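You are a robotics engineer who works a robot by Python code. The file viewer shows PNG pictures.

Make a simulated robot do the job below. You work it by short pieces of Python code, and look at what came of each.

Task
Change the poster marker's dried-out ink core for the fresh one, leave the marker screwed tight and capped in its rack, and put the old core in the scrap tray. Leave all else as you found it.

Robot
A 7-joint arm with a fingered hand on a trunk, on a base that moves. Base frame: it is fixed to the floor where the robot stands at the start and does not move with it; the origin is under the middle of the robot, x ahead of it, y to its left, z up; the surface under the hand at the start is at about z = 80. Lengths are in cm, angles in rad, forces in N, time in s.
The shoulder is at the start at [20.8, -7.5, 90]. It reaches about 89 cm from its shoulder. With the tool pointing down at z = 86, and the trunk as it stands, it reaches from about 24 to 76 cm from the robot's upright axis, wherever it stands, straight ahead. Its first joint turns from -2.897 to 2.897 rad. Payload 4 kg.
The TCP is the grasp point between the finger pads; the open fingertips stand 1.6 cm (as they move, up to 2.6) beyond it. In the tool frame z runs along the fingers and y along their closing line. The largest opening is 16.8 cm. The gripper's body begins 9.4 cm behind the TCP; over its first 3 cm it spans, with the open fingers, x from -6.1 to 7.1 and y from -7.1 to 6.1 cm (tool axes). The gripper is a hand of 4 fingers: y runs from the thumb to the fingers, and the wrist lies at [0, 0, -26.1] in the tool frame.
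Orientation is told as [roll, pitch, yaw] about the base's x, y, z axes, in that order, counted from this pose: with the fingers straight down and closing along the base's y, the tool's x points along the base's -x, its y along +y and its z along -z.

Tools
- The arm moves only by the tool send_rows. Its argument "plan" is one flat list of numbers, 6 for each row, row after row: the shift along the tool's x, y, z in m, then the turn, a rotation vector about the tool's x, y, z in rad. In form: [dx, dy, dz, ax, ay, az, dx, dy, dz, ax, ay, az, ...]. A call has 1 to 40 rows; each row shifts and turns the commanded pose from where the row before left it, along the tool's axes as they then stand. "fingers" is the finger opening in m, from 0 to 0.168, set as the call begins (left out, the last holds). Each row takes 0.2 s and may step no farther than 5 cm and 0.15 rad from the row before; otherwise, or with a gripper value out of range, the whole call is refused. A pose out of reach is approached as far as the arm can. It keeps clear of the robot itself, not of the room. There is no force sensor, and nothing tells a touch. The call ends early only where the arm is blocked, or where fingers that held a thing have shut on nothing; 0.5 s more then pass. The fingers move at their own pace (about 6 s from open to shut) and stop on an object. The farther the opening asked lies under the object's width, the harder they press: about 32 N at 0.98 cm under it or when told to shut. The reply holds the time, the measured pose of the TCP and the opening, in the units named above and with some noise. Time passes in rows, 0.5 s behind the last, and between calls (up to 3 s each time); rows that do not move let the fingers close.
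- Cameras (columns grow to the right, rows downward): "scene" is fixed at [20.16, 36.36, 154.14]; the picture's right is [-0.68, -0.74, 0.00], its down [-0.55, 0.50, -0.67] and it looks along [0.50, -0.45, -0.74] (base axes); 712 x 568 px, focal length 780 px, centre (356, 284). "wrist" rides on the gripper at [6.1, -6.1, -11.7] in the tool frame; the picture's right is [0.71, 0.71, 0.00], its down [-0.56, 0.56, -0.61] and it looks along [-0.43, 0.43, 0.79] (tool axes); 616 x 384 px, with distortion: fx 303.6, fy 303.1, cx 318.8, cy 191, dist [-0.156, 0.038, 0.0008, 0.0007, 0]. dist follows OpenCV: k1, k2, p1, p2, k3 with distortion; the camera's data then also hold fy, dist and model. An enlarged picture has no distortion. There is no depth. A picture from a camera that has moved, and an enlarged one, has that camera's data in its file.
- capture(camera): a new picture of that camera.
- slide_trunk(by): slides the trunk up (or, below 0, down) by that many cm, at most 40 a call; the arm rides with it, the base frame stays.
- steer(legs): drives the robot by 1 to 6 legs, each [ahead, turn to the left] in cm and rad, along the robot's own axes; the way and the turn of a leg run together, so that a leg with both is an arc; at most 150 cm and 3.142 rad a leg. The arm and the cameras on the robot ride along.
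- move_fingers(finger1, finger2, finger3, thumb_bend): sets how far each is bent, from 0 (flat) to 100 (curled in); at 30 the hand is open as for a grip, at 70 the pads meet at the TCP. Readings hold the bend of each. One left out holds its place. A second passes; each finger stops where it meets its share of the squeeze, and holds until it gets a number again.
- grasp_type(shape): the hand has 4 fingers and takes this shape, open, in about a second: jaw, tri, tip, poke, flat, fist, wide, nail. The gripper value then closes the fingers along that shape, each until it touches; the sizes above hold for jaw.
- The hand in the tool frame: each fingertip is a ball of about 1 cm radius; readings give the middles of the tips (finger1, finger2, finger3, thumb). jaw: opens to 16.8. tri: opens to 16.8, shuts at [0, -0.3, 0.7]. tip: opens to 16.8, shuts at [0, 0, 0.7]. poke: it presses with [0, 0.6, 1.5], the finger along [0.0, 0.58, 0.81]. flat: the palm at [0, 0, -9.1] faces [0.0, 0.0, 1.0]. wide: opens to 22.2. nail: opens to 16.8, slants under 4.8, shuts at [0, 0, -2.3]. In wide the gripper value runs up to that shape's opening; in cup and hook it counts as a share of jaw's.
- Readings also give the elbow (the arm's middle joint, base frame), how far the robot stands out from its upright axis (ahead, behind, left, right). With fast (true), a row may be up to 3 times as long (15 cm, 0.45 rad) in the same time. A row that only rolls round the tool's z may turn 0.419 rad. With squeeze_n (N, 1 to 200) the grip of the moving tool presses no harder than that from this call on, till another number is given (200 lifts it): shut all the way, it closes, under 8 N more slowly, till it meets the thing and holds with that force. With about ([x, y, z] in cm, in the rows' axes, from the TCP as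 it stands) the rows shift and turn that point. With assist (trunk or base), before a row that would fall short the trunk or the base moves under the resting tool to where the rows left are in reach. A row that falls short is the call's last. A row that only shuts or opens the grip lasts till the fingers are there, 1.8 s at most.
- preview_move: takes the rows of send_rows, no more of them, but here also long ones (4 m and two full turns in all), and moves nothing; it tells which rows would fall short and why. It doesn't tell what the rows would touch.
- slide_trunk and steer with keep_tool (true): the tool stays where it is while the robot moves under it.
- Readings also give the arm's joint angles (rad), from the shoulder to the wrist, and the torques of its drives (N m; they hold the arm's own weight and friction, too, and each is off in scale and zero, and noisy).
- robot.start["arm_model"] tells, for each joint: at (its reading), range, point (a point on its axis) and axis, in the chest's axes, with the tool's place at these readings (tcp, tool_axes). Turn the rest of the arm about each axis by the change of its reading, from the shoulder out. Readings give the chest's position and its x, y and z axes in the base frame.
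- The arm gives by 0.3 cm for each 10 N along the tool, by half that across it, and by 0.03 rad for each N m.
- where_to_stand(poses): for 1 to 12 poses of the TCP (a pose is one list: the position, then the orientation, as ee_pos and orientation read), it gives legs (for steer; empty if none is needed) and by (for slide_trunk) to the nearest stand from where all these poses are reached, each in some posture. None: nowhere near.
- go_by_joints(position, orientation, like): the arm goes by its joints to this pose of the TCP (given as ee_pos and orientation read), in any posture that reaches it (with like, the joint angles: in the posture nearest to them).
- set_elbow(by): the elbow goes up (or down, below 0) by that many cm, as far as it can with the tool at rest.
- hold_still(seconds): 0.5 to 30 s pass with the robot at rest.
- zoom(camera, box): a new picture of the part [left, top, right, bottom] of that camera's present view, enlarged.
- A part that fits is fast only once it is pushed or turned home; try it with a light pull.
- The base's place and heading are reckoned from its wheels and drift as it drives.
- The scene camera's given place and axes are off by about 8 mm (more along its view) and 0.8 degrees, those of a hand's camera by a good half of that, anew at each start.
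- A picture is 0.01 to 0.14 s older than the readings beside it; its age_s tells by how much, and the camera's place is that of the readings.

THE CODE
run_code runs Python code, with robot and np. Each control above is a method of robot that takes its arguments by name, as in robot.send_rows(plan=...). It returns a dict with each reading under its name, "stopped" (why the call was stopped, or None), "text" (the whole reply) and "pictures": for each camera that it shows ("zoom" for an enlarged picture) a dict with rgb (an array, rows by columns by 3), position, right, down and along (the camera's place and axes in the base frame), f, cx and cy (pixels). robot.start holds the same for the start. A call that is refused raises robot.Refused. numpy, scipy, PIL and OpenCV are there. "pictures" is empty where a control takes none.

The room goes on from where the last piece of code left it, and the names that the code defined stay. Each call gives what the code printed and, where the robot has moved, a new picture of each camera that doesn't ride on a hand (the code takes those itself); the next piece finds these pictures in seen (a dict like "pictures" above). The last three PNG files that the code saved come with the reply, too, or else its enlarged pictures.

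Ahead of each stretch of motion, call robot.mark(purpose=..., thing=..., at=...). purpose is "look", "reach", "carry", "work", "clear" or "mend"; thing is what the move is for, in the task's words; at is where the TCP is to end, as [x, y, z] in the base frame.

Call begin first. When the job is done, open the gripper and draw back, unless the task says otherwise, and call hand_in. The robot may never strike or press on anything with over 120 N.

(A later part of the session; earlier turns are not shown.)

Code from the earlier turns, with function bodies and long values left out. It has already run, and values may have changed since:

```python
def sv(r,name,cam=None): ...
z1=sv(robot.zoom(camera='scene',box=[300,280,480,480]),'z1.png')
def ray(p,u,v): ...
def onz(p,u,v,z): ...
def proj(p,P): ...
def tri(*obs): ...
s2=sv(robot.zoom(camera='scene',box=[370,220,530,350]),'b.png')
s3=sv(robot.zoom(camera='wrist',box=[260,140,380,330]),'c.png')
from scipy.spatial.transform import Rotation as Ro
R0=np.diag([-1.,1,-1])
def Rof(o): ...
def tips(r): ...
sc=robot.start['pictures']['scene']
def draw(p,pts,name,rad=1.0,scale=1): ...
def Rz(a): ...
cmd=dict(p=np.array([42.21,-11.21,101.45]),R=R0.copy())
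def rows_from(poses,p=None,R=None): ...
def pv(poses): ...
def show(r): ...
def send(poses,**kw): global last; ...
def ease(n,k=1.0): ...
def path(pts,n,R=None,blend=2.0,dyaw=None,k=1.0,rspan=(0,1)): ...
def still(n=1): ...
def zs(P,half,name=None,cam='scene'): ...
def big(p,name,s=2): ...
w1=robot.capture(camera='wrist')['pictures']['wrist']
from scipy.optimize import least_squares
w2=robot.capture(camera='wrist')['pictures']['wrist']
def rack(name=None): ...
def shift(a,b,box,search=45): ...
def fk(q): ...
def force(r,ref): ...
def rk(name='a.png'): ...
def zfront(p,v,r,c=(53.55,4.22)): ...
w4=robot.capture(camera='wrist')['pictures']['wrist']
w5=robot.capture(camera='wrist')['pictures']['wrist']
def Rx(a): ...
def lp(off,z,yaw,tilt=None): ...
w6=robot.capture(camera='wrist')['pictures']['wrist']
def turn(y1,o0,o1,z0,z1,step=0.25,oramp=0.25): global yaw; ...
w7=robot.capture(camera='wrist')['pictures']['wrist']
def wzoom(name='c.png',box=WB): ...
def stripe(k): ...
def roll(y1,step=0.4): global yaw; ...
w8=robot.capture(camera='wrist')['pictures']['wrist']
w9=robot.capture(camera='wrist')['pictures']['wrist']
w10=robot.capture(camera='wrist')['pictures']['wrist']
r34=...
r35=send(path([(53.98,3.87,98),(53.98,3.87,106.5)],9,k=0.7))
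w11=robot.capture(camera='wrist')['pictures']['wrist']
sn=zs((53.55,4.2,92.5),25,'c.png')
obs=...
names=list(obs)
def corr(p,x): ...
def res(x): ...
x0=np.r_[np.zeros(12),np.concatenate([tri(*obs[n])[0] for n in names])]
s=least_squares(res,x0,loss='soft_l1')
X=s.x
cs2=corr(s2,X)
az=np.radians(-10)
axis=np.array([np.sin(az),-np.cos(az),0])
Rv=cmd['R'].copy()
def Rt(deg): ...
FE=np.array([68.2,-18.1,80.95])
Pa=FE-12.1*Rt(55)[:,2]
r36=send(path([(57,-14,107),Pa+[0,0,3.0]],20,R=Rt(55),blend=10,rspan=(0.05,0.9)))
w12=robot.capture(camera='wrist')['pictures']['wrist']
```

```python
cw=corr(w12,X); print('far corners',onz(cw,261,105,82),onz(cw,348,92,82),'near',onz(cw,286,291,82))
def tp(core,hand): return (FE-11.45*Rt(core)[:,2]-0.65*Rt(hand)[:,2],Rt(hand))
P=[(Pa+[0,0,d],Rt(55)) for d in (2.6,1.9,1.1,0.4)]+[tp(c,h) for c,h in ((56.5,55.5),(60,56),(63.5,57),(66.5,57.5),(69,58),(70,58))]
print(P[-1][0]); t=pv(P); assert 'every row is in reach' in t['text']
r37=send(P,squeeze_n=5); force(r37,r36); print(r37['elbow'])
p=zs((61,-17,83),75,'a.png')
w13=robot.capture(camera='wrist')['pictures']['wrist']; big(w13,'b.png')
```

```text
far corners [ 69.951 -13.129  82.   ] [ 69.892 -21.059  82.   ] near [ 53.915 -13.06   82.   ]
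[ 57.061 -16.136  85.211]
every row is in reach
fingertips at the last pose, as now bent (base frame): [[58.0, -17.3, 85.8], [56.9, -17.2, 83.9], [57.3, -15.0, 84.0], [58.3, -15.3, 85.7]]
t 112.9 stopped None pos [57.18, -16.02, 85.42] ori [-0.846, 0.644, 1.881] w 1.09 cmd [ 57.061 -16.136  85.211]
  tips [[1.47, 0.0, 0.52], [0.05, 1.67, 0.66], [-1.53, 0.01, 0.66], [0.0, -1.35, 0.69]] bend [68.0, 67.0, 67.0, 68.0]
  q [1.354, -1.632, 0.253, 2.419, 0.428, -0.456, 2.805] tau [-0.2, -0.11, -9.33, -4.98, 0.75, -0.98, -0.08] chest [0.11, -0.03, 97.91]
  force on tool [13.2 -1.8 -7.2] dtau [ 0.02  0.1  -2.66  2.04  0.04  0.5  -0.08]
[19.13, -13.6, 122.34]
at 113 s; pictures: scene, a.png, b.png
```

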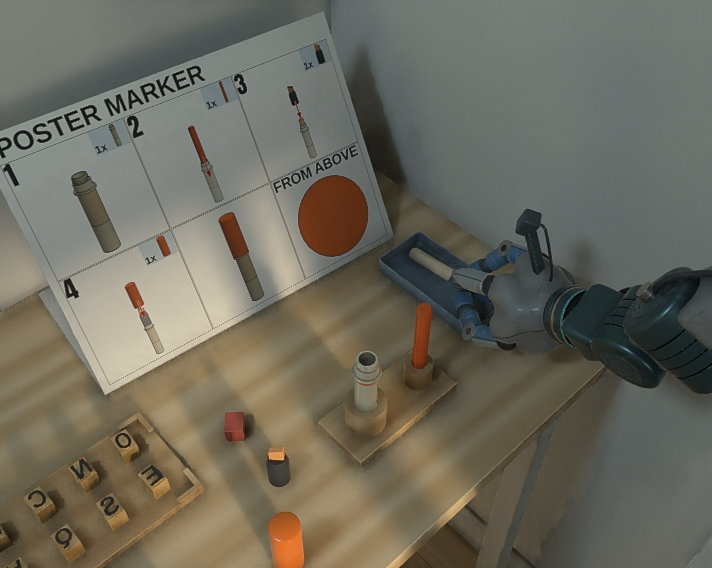

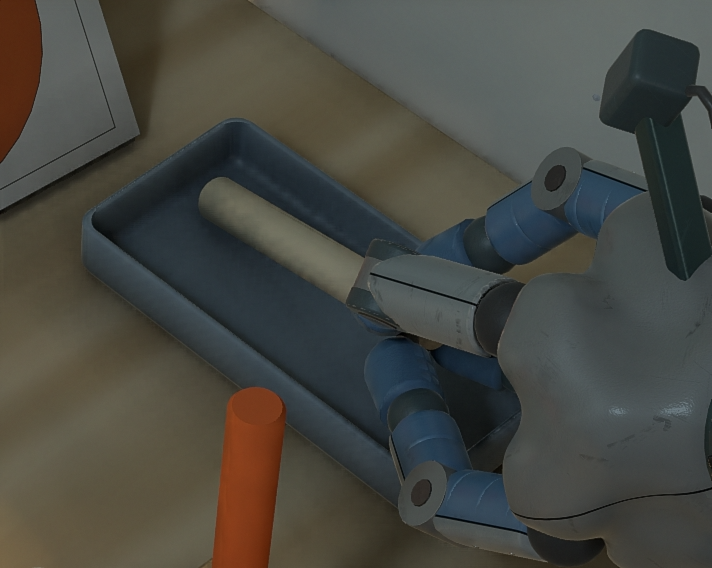

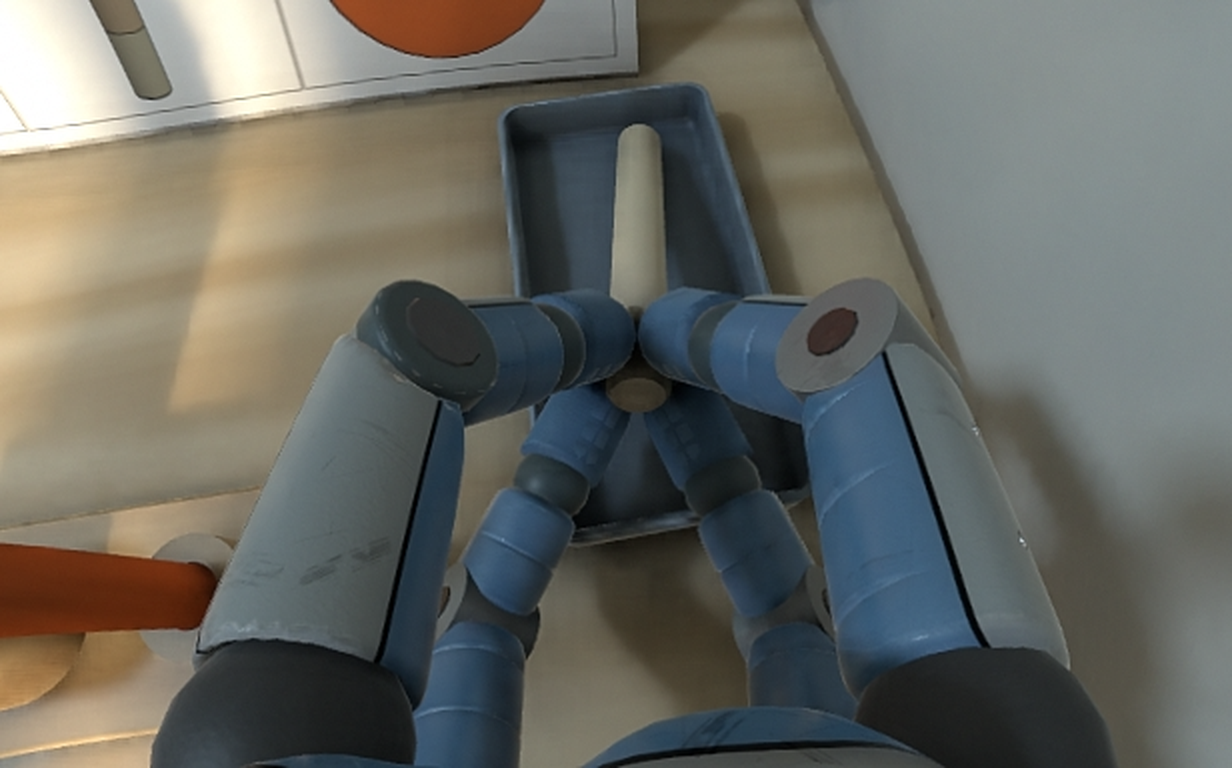

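```python
robot.mark(purpose='clear',thing="old core",at=[56.8,-16.1,86.2])
p0=cmd['p'].copy()
r38=send([(p0+[0,0,0.05],cmd['R']),(p0+[0,0,0.3],cmd['R']),(p0+[-0.1,0,0.6],cmd['R']),(p0+[-0.3,0.05,1.0],cmd['R'])],fingers=0.034)
p=zs((61,-17,83),75,'a.png')
w14=robot.capture(camera='wrist')['pictures']['wrist']; big(w14,'b.png')
```

```text
t 114.8 stopped None pos [56.67, -15.97, 86.22] ori [-0.843, 0.643, 1.885] w 3.47 cmd [ 56.761 -16.086  86.211]
  tips [[2.59, -0.01, 0.6], [-0.01, 2.63, 0.74], [-2.65, -0.08, 0.68], [0.03, -2.71, 0.6]] bend [62.0, 62.0, 62.0, 61.0]
  q [1.431, -1.703, 0.239, 2.375, 0.41, -0.403, 2.773] tau [0.35, -0.46, -9.63, -5.83, 0.84, -1.26, -0.08] chest [0.08, -0.04, 97.92]
at 115 s; pictures: scene, a.png, b.png
```

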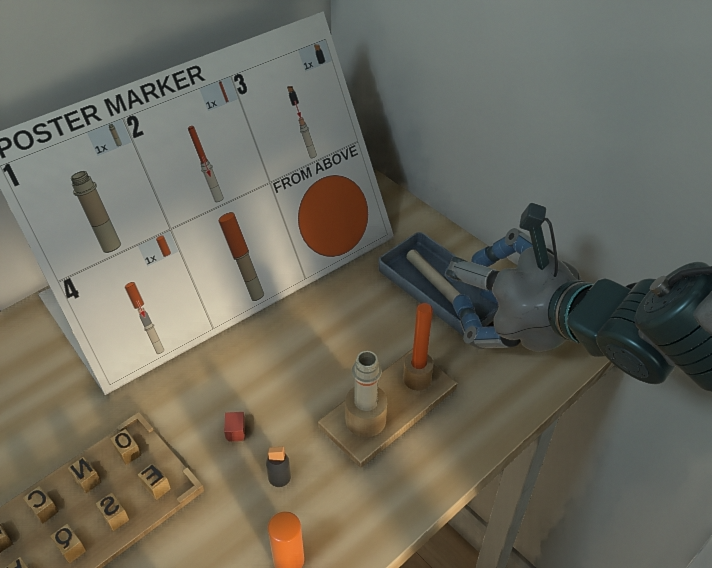

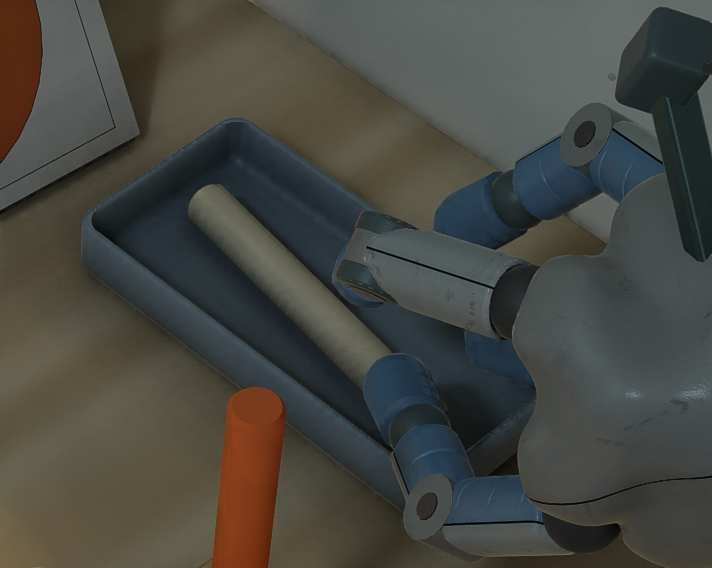

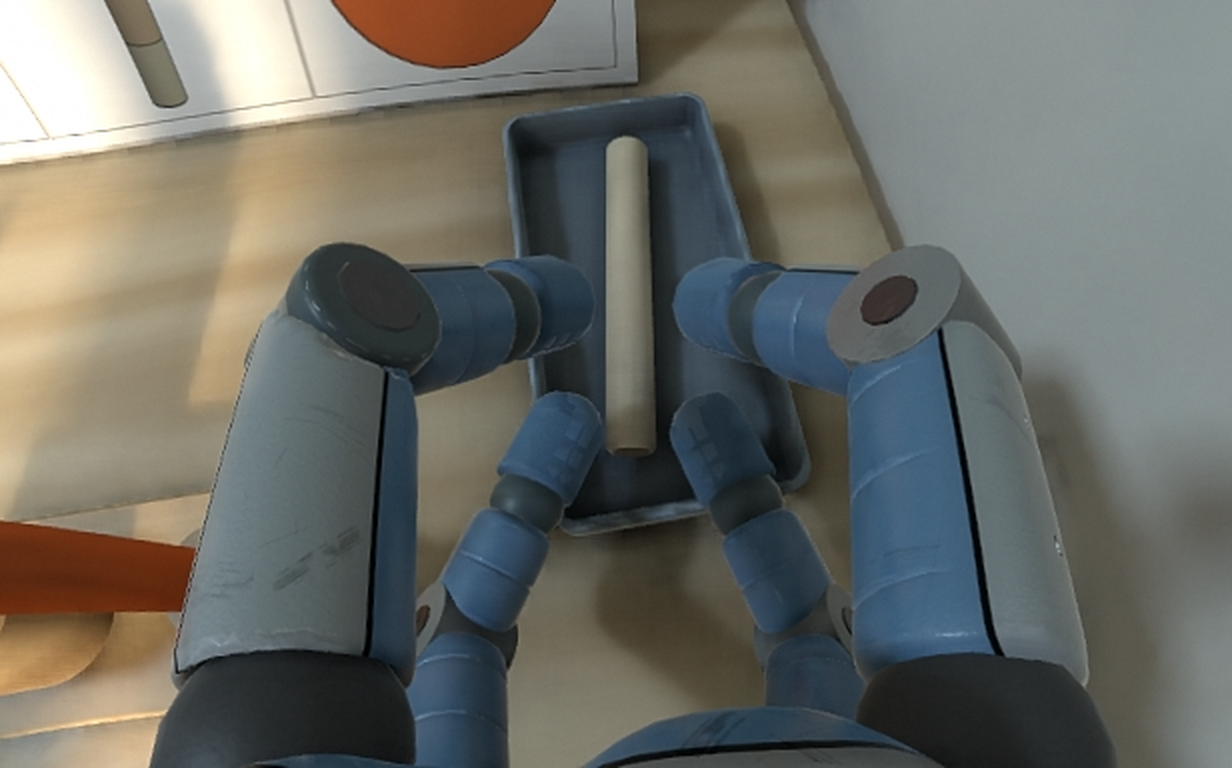

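```python
FC=np.array([53.97,-4.15]); yaw=-np.pi
robot.mark(purpose='reach',thing="fresh core",at=[FC[0],FC[1],93.25])
P=path([(56,-15.5,99),(FC[0],FC[1],99),(FC[0],FC[1],95.8)],21,R=Rz(yaw)@R0,blend=[6,2.5],rspan=(0.05,0.85),k=0.8)
r39=send(P); print(r39['elbow'])
sf=zs((53.55,-3.75,94.5),35,'a.png')
w15=robot.capture(camera='wrist')['pictures']['wrist']; big(w15,'b.png')
gf=wzoom(box=[237,110,397,230])
```

```text
t 119.5 stopped None pos [53.91, -4.02, 95.84] ori [-0.004, 0.002, -3.142] w 3.48 cmd [53.97 -4.15 95.8 ]
  tips [[2.59, -0.01, 0.6], [-0.01, 2.63, 0.74], [-2.65, -0.08, 0.68], [0.03, -2.71, 0.6]] bend [62.0, 62.0, 62.0, 61.0]
  q [0.995, -1.237, 0.302, 1.398, -0.03, 1.44, 1.841] tau [0.64, -0.88, -11.66, -7.28, 0.12, -0.2, -0.03] chest [0.1, -0.03, 97.95]
[25.78, -11.28, 121.97]
at 119 s; pictures: scene, a.png, b.png, c.png
```

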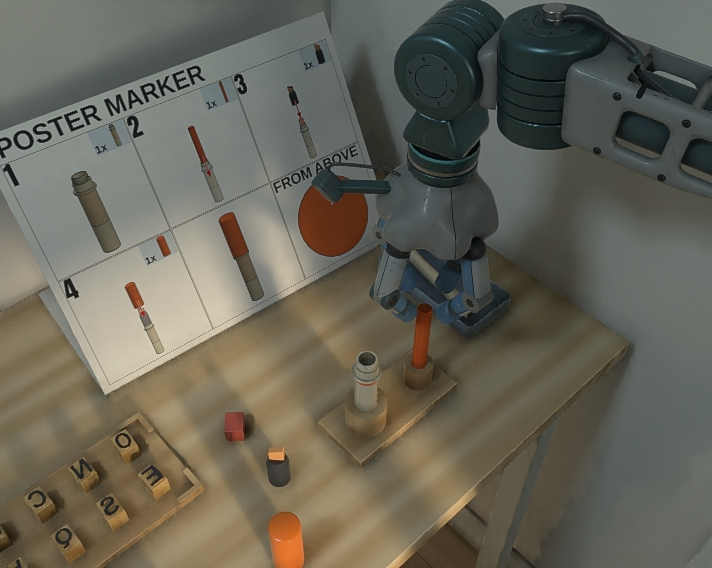

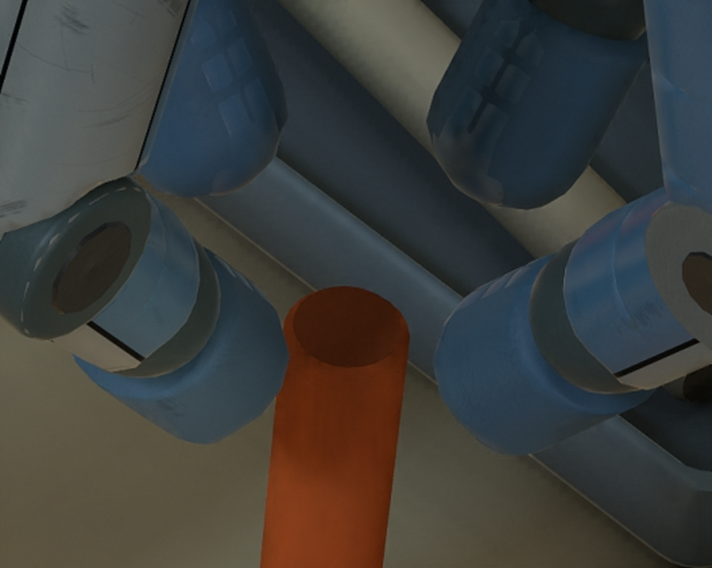

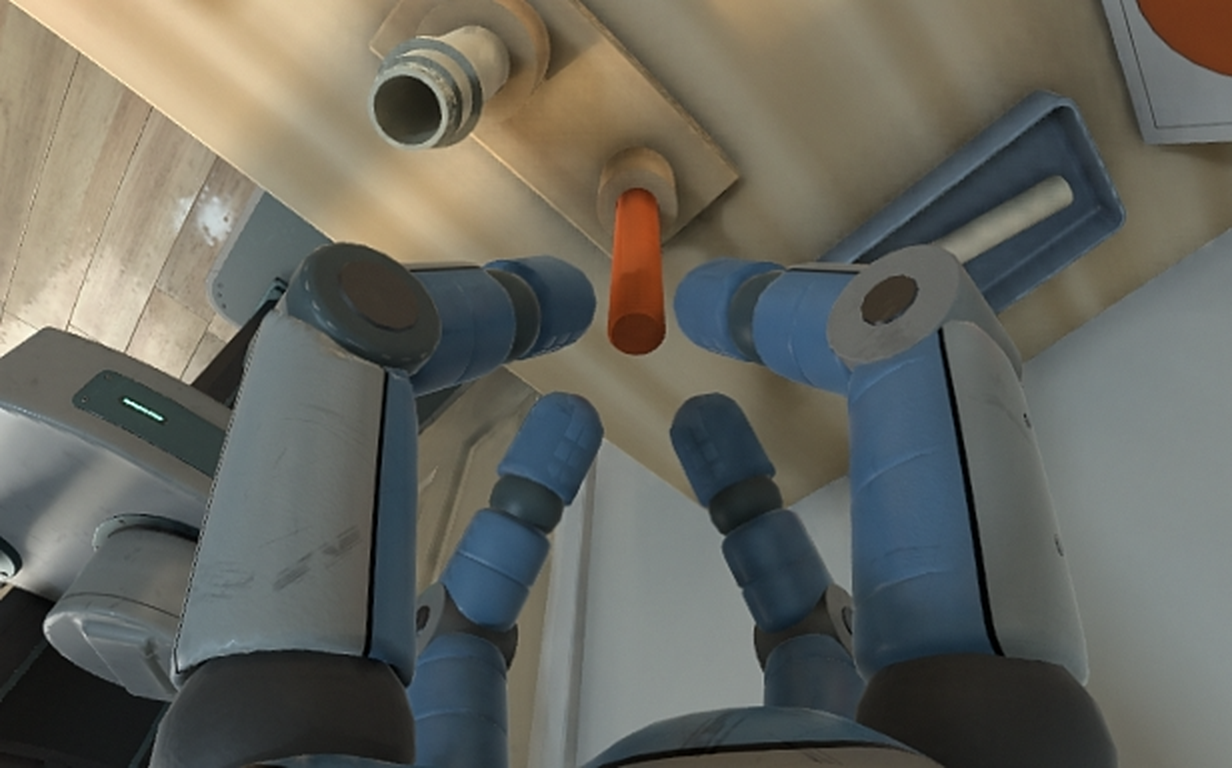

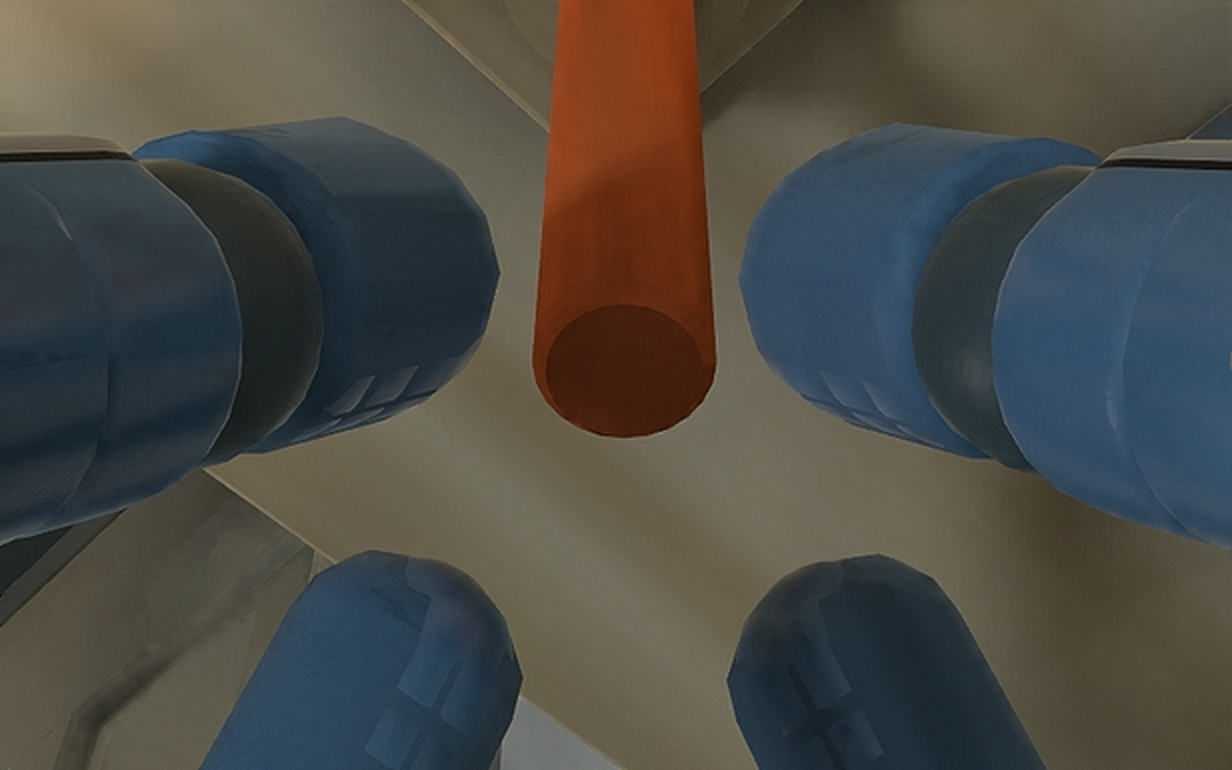

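```python
FC=np.array([54.01,-4.12])
r40=send(path([(FC[0],FC[1],93.25)],4),fingers=0.027)
r41=send(still(1),fingers=0.0,squeeze_n=8)
assert 0.9<r41['gripper_width']<1.9
robot.mark(purpose='carry',thing="fresh core",at=[54.0,3.9,93.9])
r42=send(path([(FC[0],FC[1],105.9),(54.0,3.9,105.9),(54.0,3.9,104.7)],17,blend=[4,1.0]))
sn2=zs((53.55,4.2,92.5),25,'a.png')
sl2=zs((53.55,4.2,98),70,'b.png')
gn=wzoom(box=[267,60,367,124])
```

```text
t 120.7 stopped None pos [54.01, -4.0, 93.32] ori [0.004, -0.004, -3.142] w 2.66 cmd [54.01 -4.12 93.25]
  tips [[2.35, 0.03, 0.67], [-0.02, 2.35, 0.61], [-2.18, -0.04, 0.68], [0.0, -2.35, 0.76]] bend [64.0, 64.0, 64.0, 63.0]
  q [1.009, -1.26, 0.325, 1.452, 0.005, 1.368, 1.817] tau [0.03, -0.3, -11.97, -7.73, -0.02, -0.09, -0.03] chest [0.11, -0.03, 97.95]
t 122.0 stopped None pos [54.01, -3.99, 93.27] ori [0.004, -0.004, -3.142] w 1.27 cmd [54.01 -4.12 93.25]
  tips [[1.61, -0.01, 0.71], [-0.03, 1.49, 0.59], [-1.36, 0.02, 0.55], [-0.03, -1.5, 0.56]] bend [67.0, 68.0, 68.0, 67.0]
  q [1.009, -1.26, 0.325, 1.454, 0.005, 1.367, 1.817] tau [0.41, -0.43, -12.19, -7.56, 0.0, -0.08, -0.01] chest [0.1, -0.03, 97.95]
t 125.7 stopped None pos [54.1, 4.02, 104.74] ori [0.004, -0.004, -3.142] w 1.27 cmd [ 54.    3.9 104.7]
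  tips [[1.57, -0.08, 0.59], [-0.03, 1.49, 0.59], [-1.33, 0.02, 0.7], [-0.03, -1.5, 0.56]] bend [67.0, 68.0, 68.0, 67.0]
  q [0.457, -0.785, 0.14, 1.3, -0.007, 1.707, 1.904] tau [0.75, -0.63, -10.07, -7.04, 0.19, -0.13, -0.09] chest [-0.03, -0.13, 97.98]
at 126 s; pictures: scene, a.png, b.png, c.png
```

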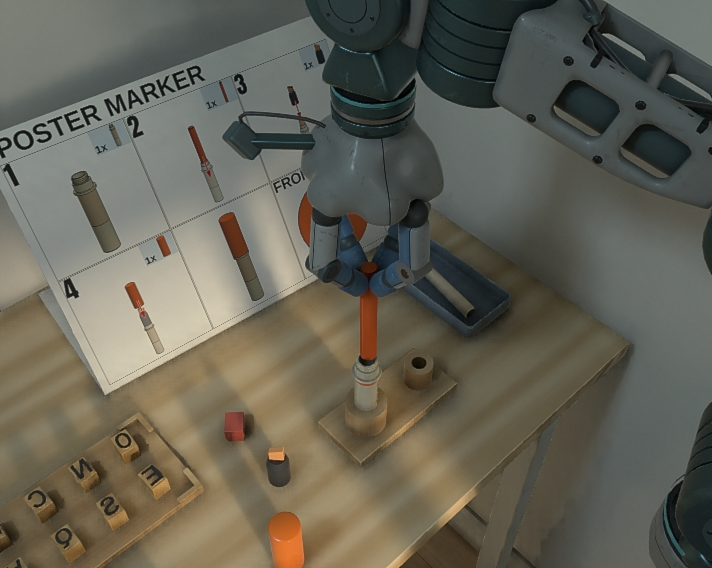

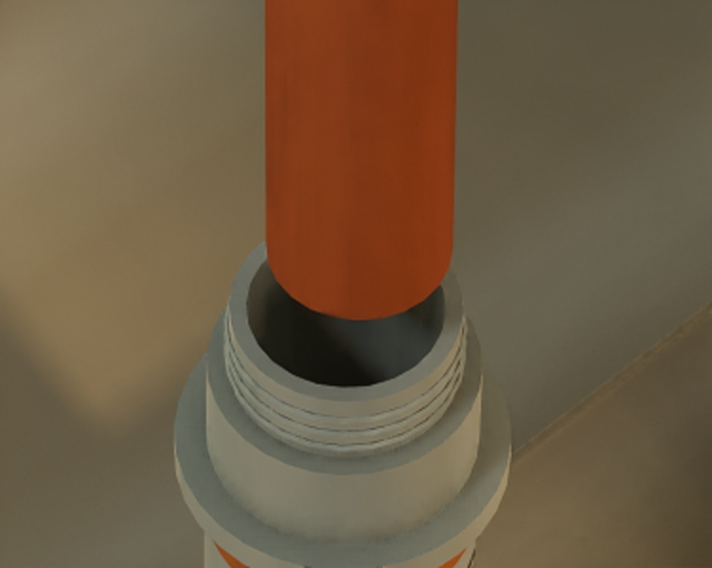

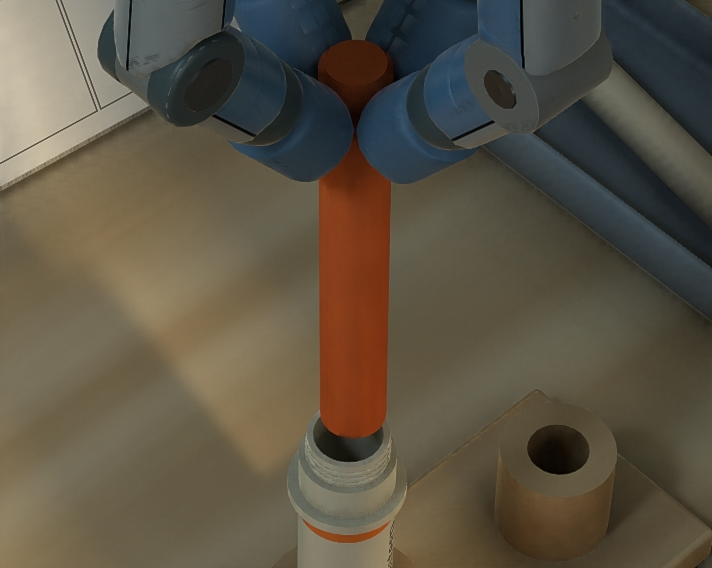

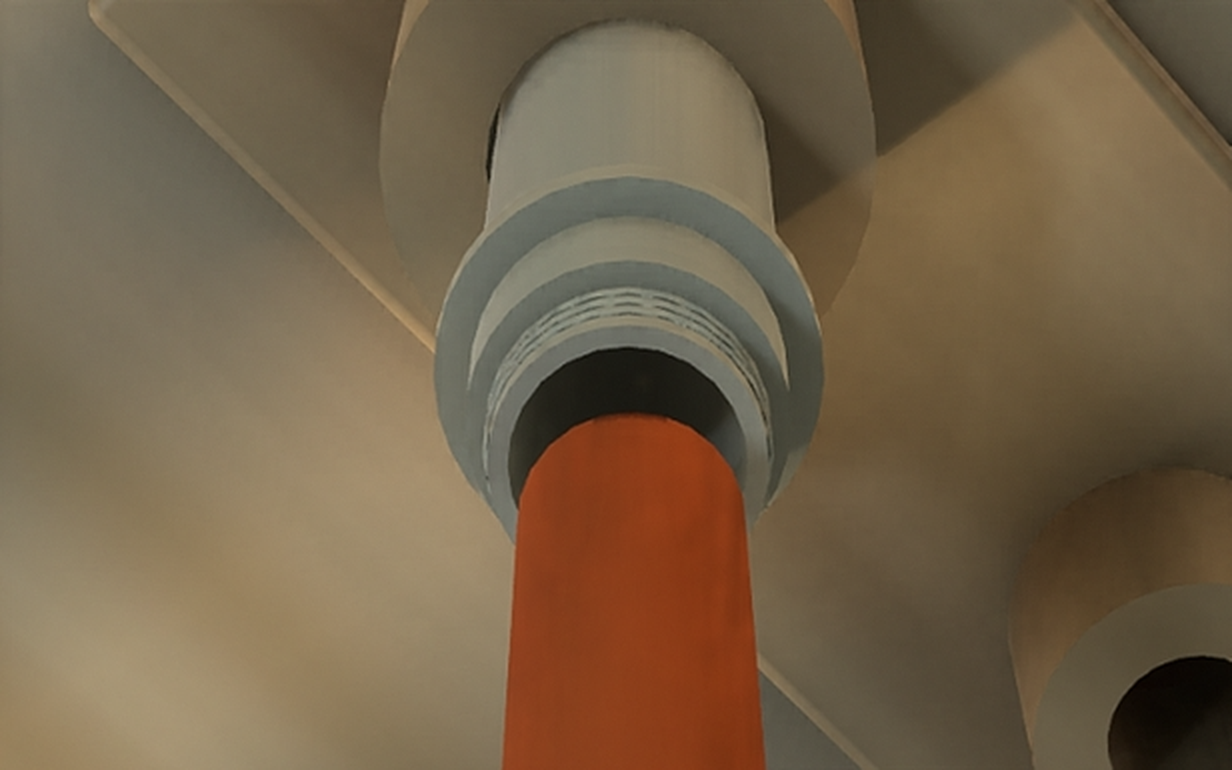

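```python
r43=send([(np.array(p),cmd['R']) for p in ((54.04,3.97,104.65),(54.05,3.99,104.45),(54.05,3.99,104.15),(54.05,3.99,103.8),(54.05,3.99,103.4))]); force(r43,r42)
sn3=zs((53.55,4.2,92.5),25,'a.png')
gn=wzoom(box=[267,60,367,124])
```

```text
t 127.2 stopped None pos [54.19, 3.95, 103.38] ori [0.004, -0.004, -3.142] w 1.27 cmd [ 54.05   3.99 103.4 ]
  tips [[1.57, -0.08, 0.59], [-0.03, 1.49, 0.59], [-1.33, 0.02, 0.7], [-0.03, -1.5, 0.56]] bend [67.0, 68.0, 68.0, 67.0]
  q [0.469, -0.801, 0.134, 1.354, -0.007, 1.658, 1.909] tau [-0.2, -0.82, -9.97, -7.17, -0.01, -0.19, 0.0] chest [-0.04, -0.14, 97.98]
  force on tool [ 0.2 -1.5  0. ] dtau [-0.95 -0.19  0.1  -0.13 -0.2  -0.06  0.09]
at 127 s; pictures: scene, a.png, c.png
```

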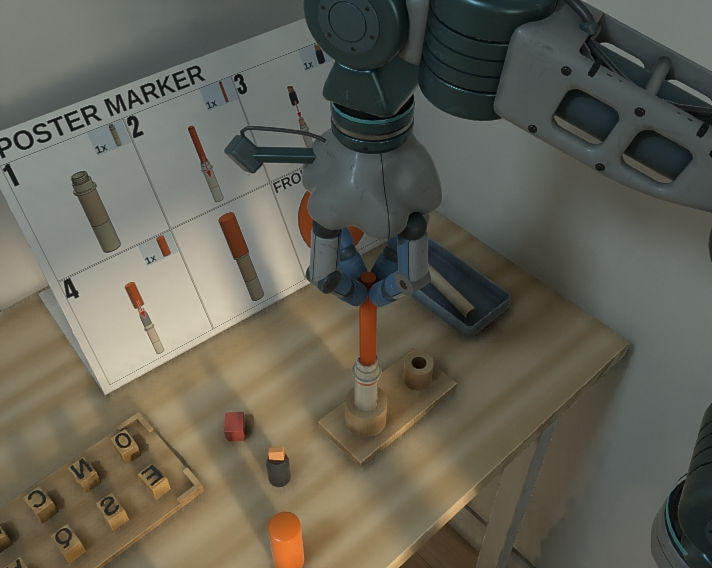

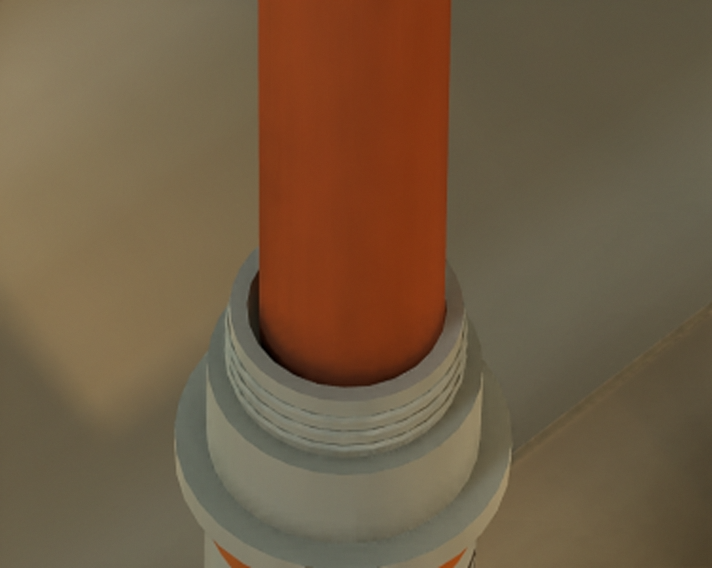

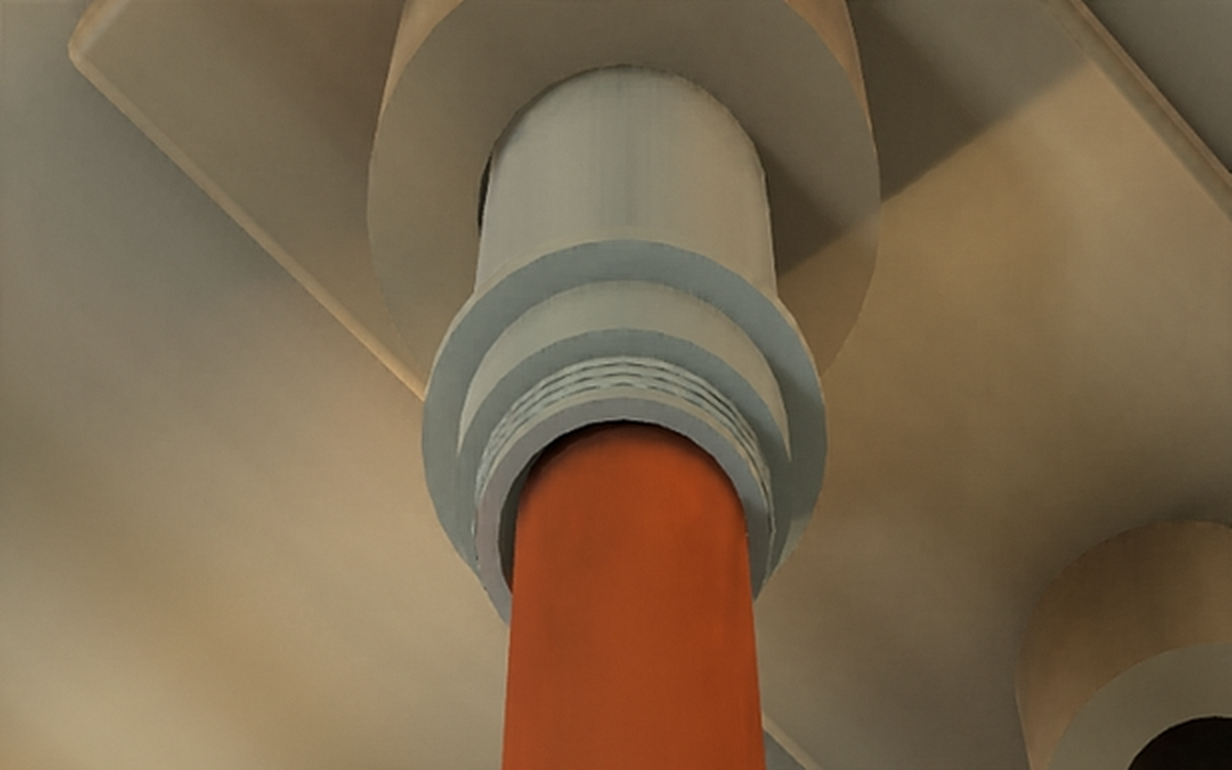

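```python
r44=send(path([(54.03,4.03,100),(53.98,3.98,93.75)],11,k=0.8)); force(r44,r41)
robot.mark(purpose='clear',thing="fresh core",at=[53.98,3.98,97.5])
r45=send(still(2),fingers=0.038); force(r45,r44)
sn4=zs((53.55,4.2,93.5),30,'a.png')
gn=wzoom(box=[237,110,397,230])
```

```text
t 129.6 stopped None pos [54.05, 4.03, 93.84] ori [0.004, -0.004, -3.142] w 1.27 cmd [53.98  3.98 93.75]
  tips [[1.57, -0.08, 0.59], [-0.03, 1.49, 0.59], [-1.33, 0.02, 0.7], [-0.03, -1.5, 0.56]] bend [67.0, 68.0, 68.0, 67.0]
  q [0.597, -0.969, 0.18, 1.632, 0.002, 1.335, 1.939] tau [0.62, -0.77, -10.79, -7.38, 0.0, -0.14, -0.01] chest [-0.03, -0.14, 98.0]
  force on tool [-0.3 -0.1  2.8] dtau [ 0.21 -0.34  1.4   0.18  0.   -0.06  0.  ]
t 131.0 stopped None pos [54.05, 4.04, 93.88] ori [0.004, -0.004, -3.142] w 3.91 cmd [53.98  3.98 93.75]
  tips [[2.85, -0.01, 0.71], [0.01, 2.92, 0.67], [-2.9, 0.0, 0.75], [0.0, -2.82, 0.6]] bend [61.0, 61.0, 61.0, 60.0]
  q [0.597, -0.969, 0.178, 1.632, 0.002, 1.335, 1.941] tau [0.19, -0.44, -10.32, -7.47, 0.09, -0.1, -0.05] chest [-0.04, -0.14, 98.0]
  force on tool [-0.  -0.1  0.7] dtau [-0.43  0.33  0.47 -0.09  0.09  0.04 -0.04]
at 131 s; pictures: scene, a.png, c.png
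```

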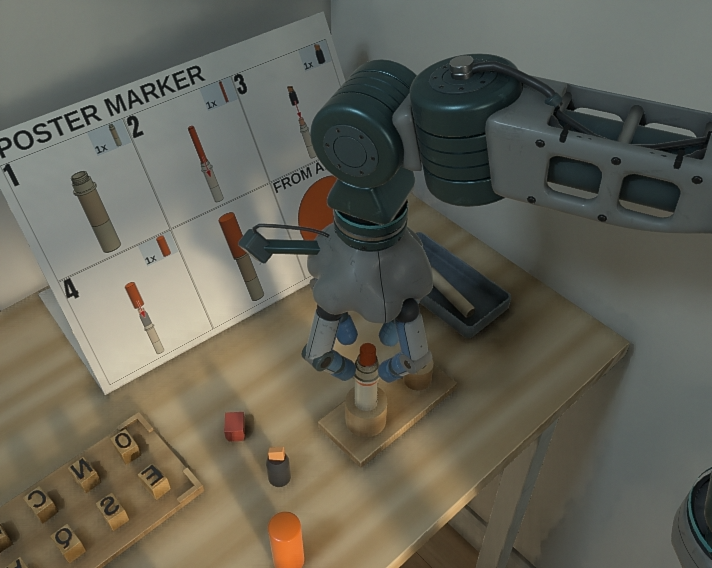

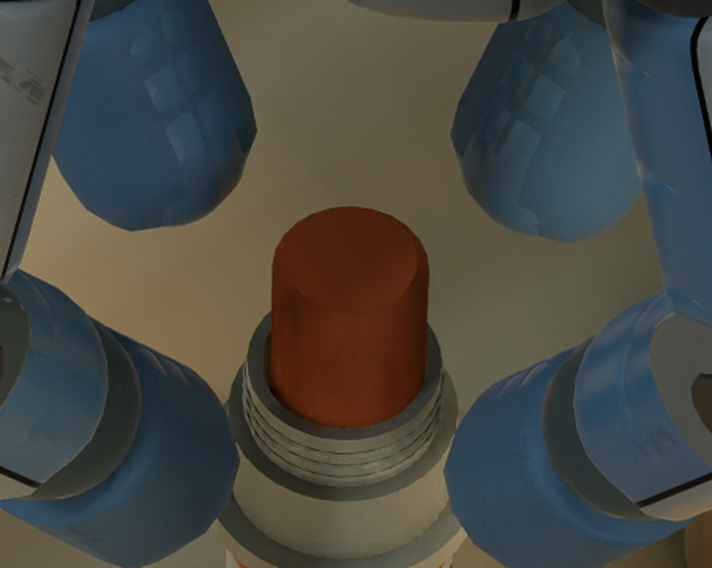

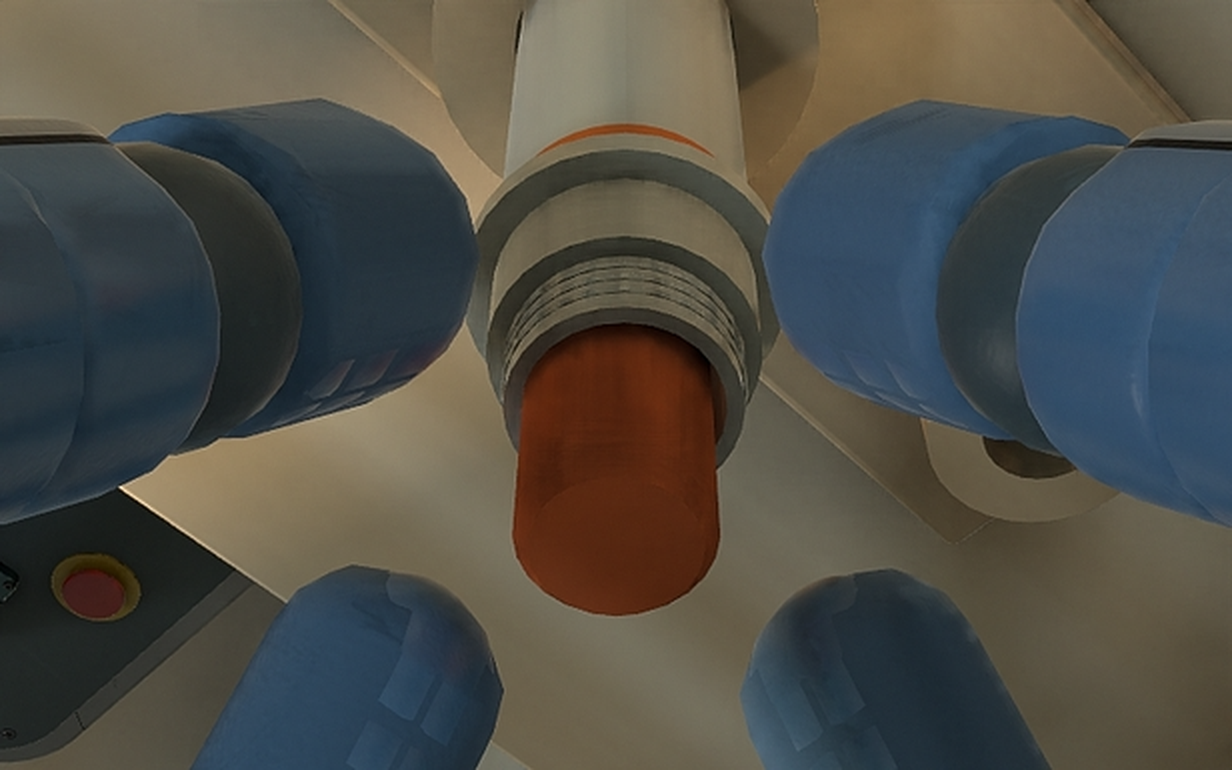

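```python
N2=np.array([55.55,14.8])
robot.mark(purpose='reach',thing="marker's nib holder",at=[N2[0],N2[1],82.15])
r46=send(path([(53.98,3.98,98),(N2[0],N2[1],98),(N2[0],N2[1],85.5)],19,dyaw=0-yaw,blend=[1.5,5],rspan=(0.08,0.88),k=0.8),fast=True,fingers=0.042); yaw=0
p=zs((55.1,15.1,84),40,'a.png')
gn=wzoom(box=[237,110,397,230])
```

```text
t 135.3 stopped None pos [55.6, 14.81, 85.59] ori [0.001, 0.003, -0.001] w 4.28 cmd [55.55 14.8  85.5 ]
  tips [[2.97, 0.04, 0.67], [-0.03, 2.96, 0.57], [-3.08, -0.06, 0.72], [0.01, -3.16, 0.61]] bend [60.0, 60.0, 60.0, 60.0]
  q [0.665, -1.265, 0.532, 1.415, -0.005, 1.196, -0.963] tau [0.07, -0.31, -14.17, -7.26, -0.02, -0.02, -0.01] chest [-0.04, -0.15, 98.02]
at 135 s; pictures: scene, a.png, c.png
```

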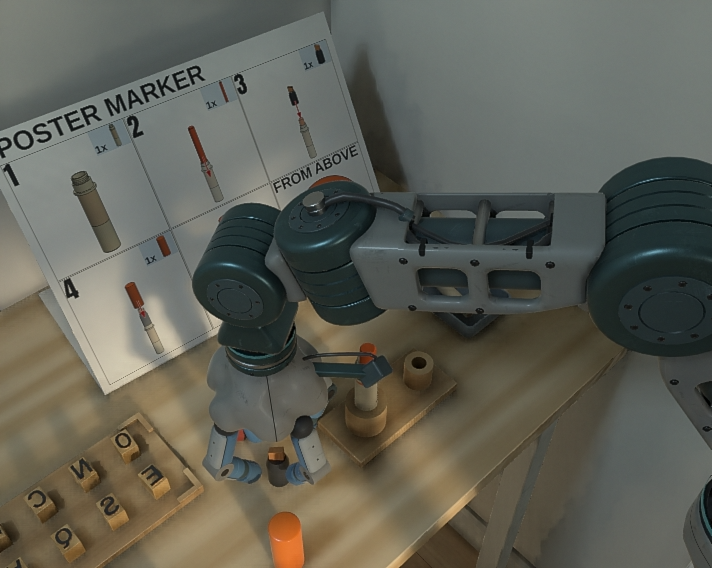

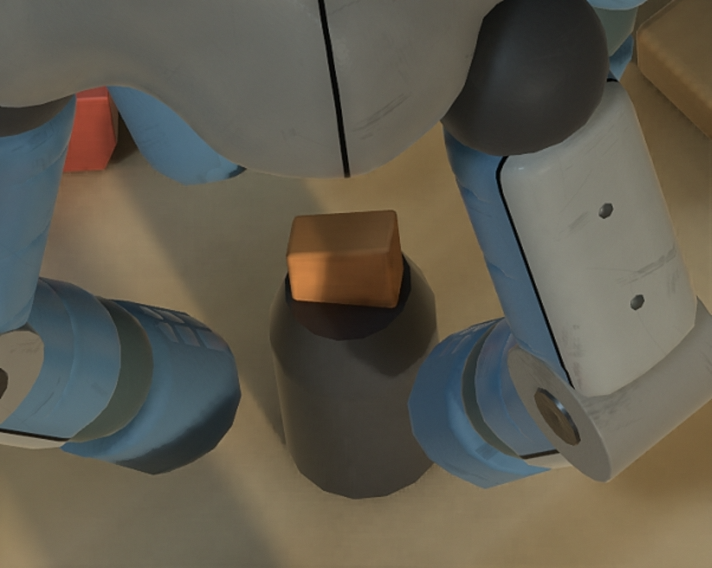

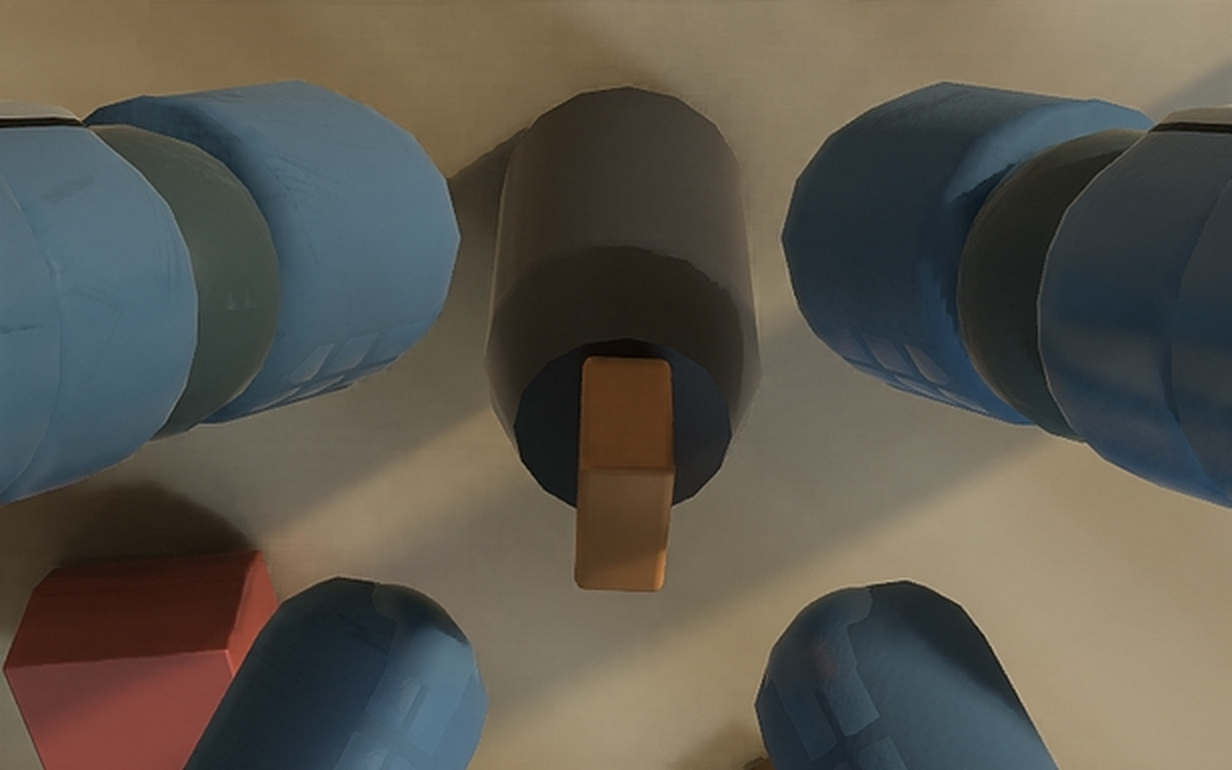

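```python
Ph,e=tri((corr(p,X),349,287),(corr(gn,X),311.5,213.5)); Pw=onz(corr(gn,X),311.5,213.5,84.0); print(Ph,e,Pw)
d=np.clip(Pw[:2]-np.array(r46['ee_pos'][:2]),-0.15,0.15); N3=N2+0.7*d; print(N3)
r47=send(path([(N3[0],N3[1],82.15)],5),fingers=0.034)
r48=send(still(1),fingers=0.0,squeeze_n=32); force(r48,r47)
assert 1.8<r48['gripper_width']<2.6
robot.mark(purpose='carry',thing="marker's nib holder",at=[54.0,3.92,94.1])
r49=send(path([(N3[0],N3[1],98.6),(54.0,3.92,98.6),(54.0,3.92,96.9)],17,dyaw=np.pi/2,blend=[4,1.2],rspan=(0.2,0.97),k=0.8),fast=True); yaw=np.pi/2
sh1=zs((53.55,4.2,95),40,'a.png')
gh1=wzoom(box=[207,90,427,270])
```

```text
[55.7  14.84 83.61] [np.float64(0.17), np.float64(0.17)] [55.698 14.689 84.   ]
[55.619 14.715]
t 136.6 stopped None pos [55.69, 14.85, 82.05] ori [0.001, 0.003, -0.001] w 3.28 cmd [55.619 14.715 82.15 ]
  tips [[2.54, -0.03, 0.7], [-0.01, 2.56, 0.66], [-2.55, 0.05, 0.63], [0.08, -2.57, 0.75]] bend [62.0, 62.0, 62.0, 62.0]
  q [0.675, -1.278, 0.581, 1.459, -0.003, 1.103, -0.963] tau [0.31, -0.46, -14.68, -6.94, 0.1, -0.05, -0.03] chest [-0.02, -0.13, 98.02]
t 137.8 stopped None pos [55.69, 14.85, 82.08] ori [0.001, 0.003, -0.001] w 1.73 cmd [55.619 14.715 82.15 ]
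  tips [[1.78, 0.02, 0.64], [0.04, 1.87, 0.72], [-1.68, 0.08, 0.6], [-0.02, -1.75, 0.63]] bend [66.0, 66.0, 67.0, 66.0]
  q [0.675, -1.278, 0.581, 1.459, -0.003, 1.103, -0.963] tau [0.23, -0.44, -14.24, -7.08, 0.1, -0.02, -0.05] chest [-0.03, -0.14, 98.02]
  force on tool [ 0.  -0.1  0.6] dtau [-0.08  0.02  0.44 -0.14  0.    0.03 -0.02]
Traceback (most recent call last):
  File "code45", line 5, in <module>
    assert 1.8<r48['gripper_width']<2.6
           ^^^^^^^^^^^^^^^^^^^^^^^^^^^^
AssertionError
at 138 s; pictures: scene
```

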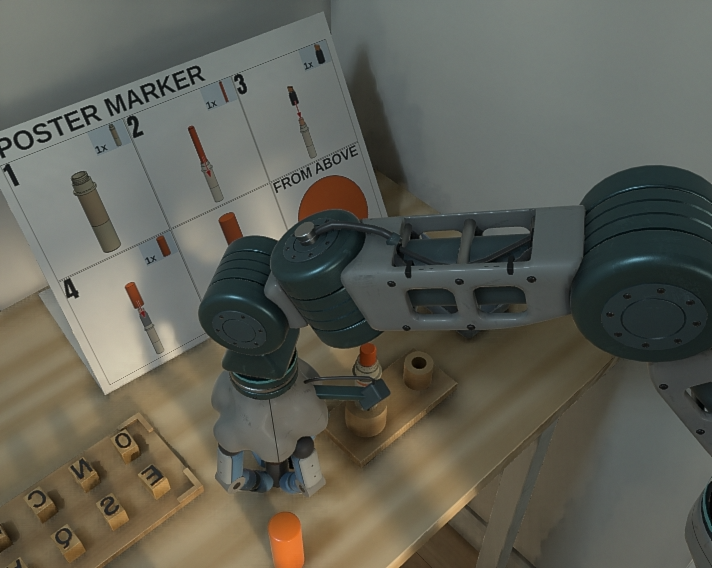

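```python
gh0=wzoom(box=[207,120,427,280])
```

```text
at 138 s; pictures: c.png
```

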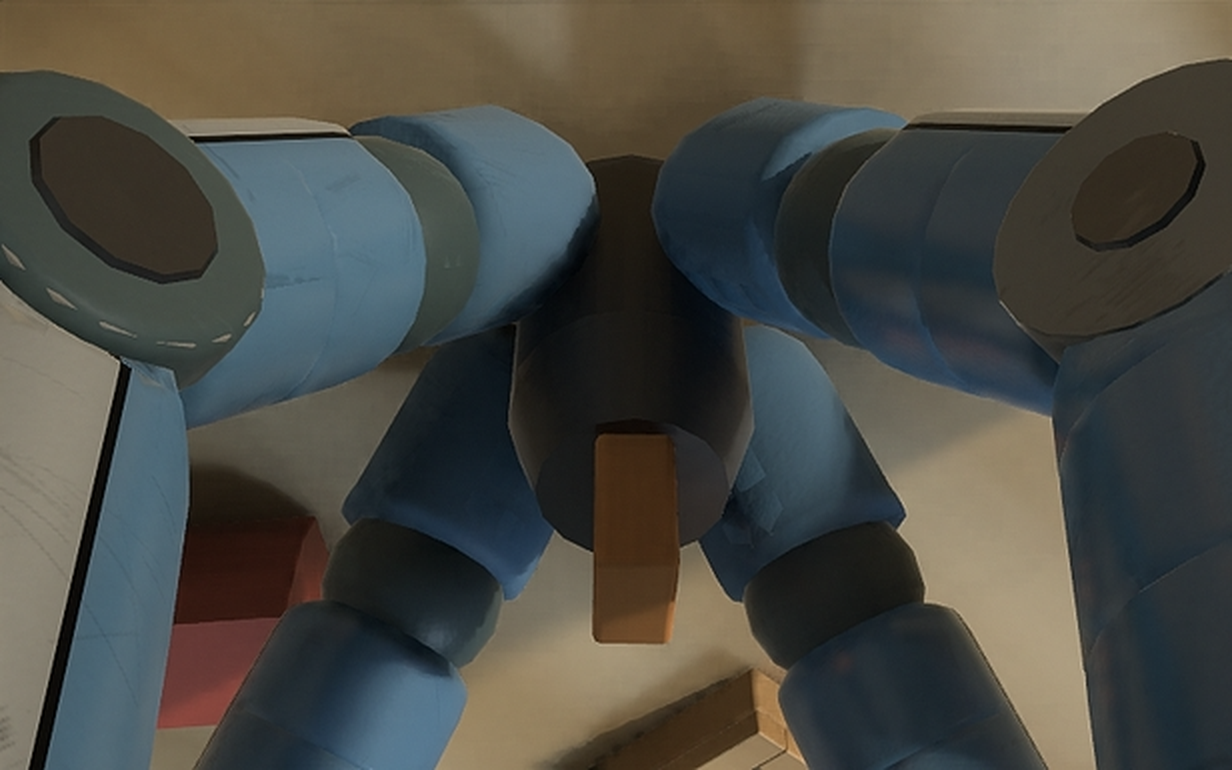

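```python
robot.mark(purpose='carry',thing="marker's nib holder",at=[54.0,3.92,94.1])
r49=send(path([(N3[0],N3[1],98.4),(54.05,3.98,98.4),(54.05,3.98,96.7)],17,dyaw=np.pi/2,blend=[4,1.2],rspan=(0.3,0.97),k=0.8),fast=True); yaw=np.pi/2
sh1=zs((53.55,4.2,95),40,'a.png')
gh1=wzoom(box=[207,90,427,270])
```

```text
t 141.7 stopped None pos [53.99, 4.18, 96.82] ori [0.002, 0.005, 1.568] w 1.74 cmd [54.05  3.98 96.7 ]
  tips [[1.78, 0.02, 0.64], [0.04, 1.87, 0.72], [-1.68, 0.08, 0.6], [-0.02, -1.75, 0.63]] bend [66.0, 66.0, 67.0, 66.0]
  q [0.962, -1.274, 0.497, 1.072, -0.766, 1.576, -2.063] tau [0.79, -0.68, -13.35, -7.03, 0.1, -0.14, -0.01] chest [0.1, -0.02, 97.94]
at 142 s; pictures: scene, a.png, c.png
```

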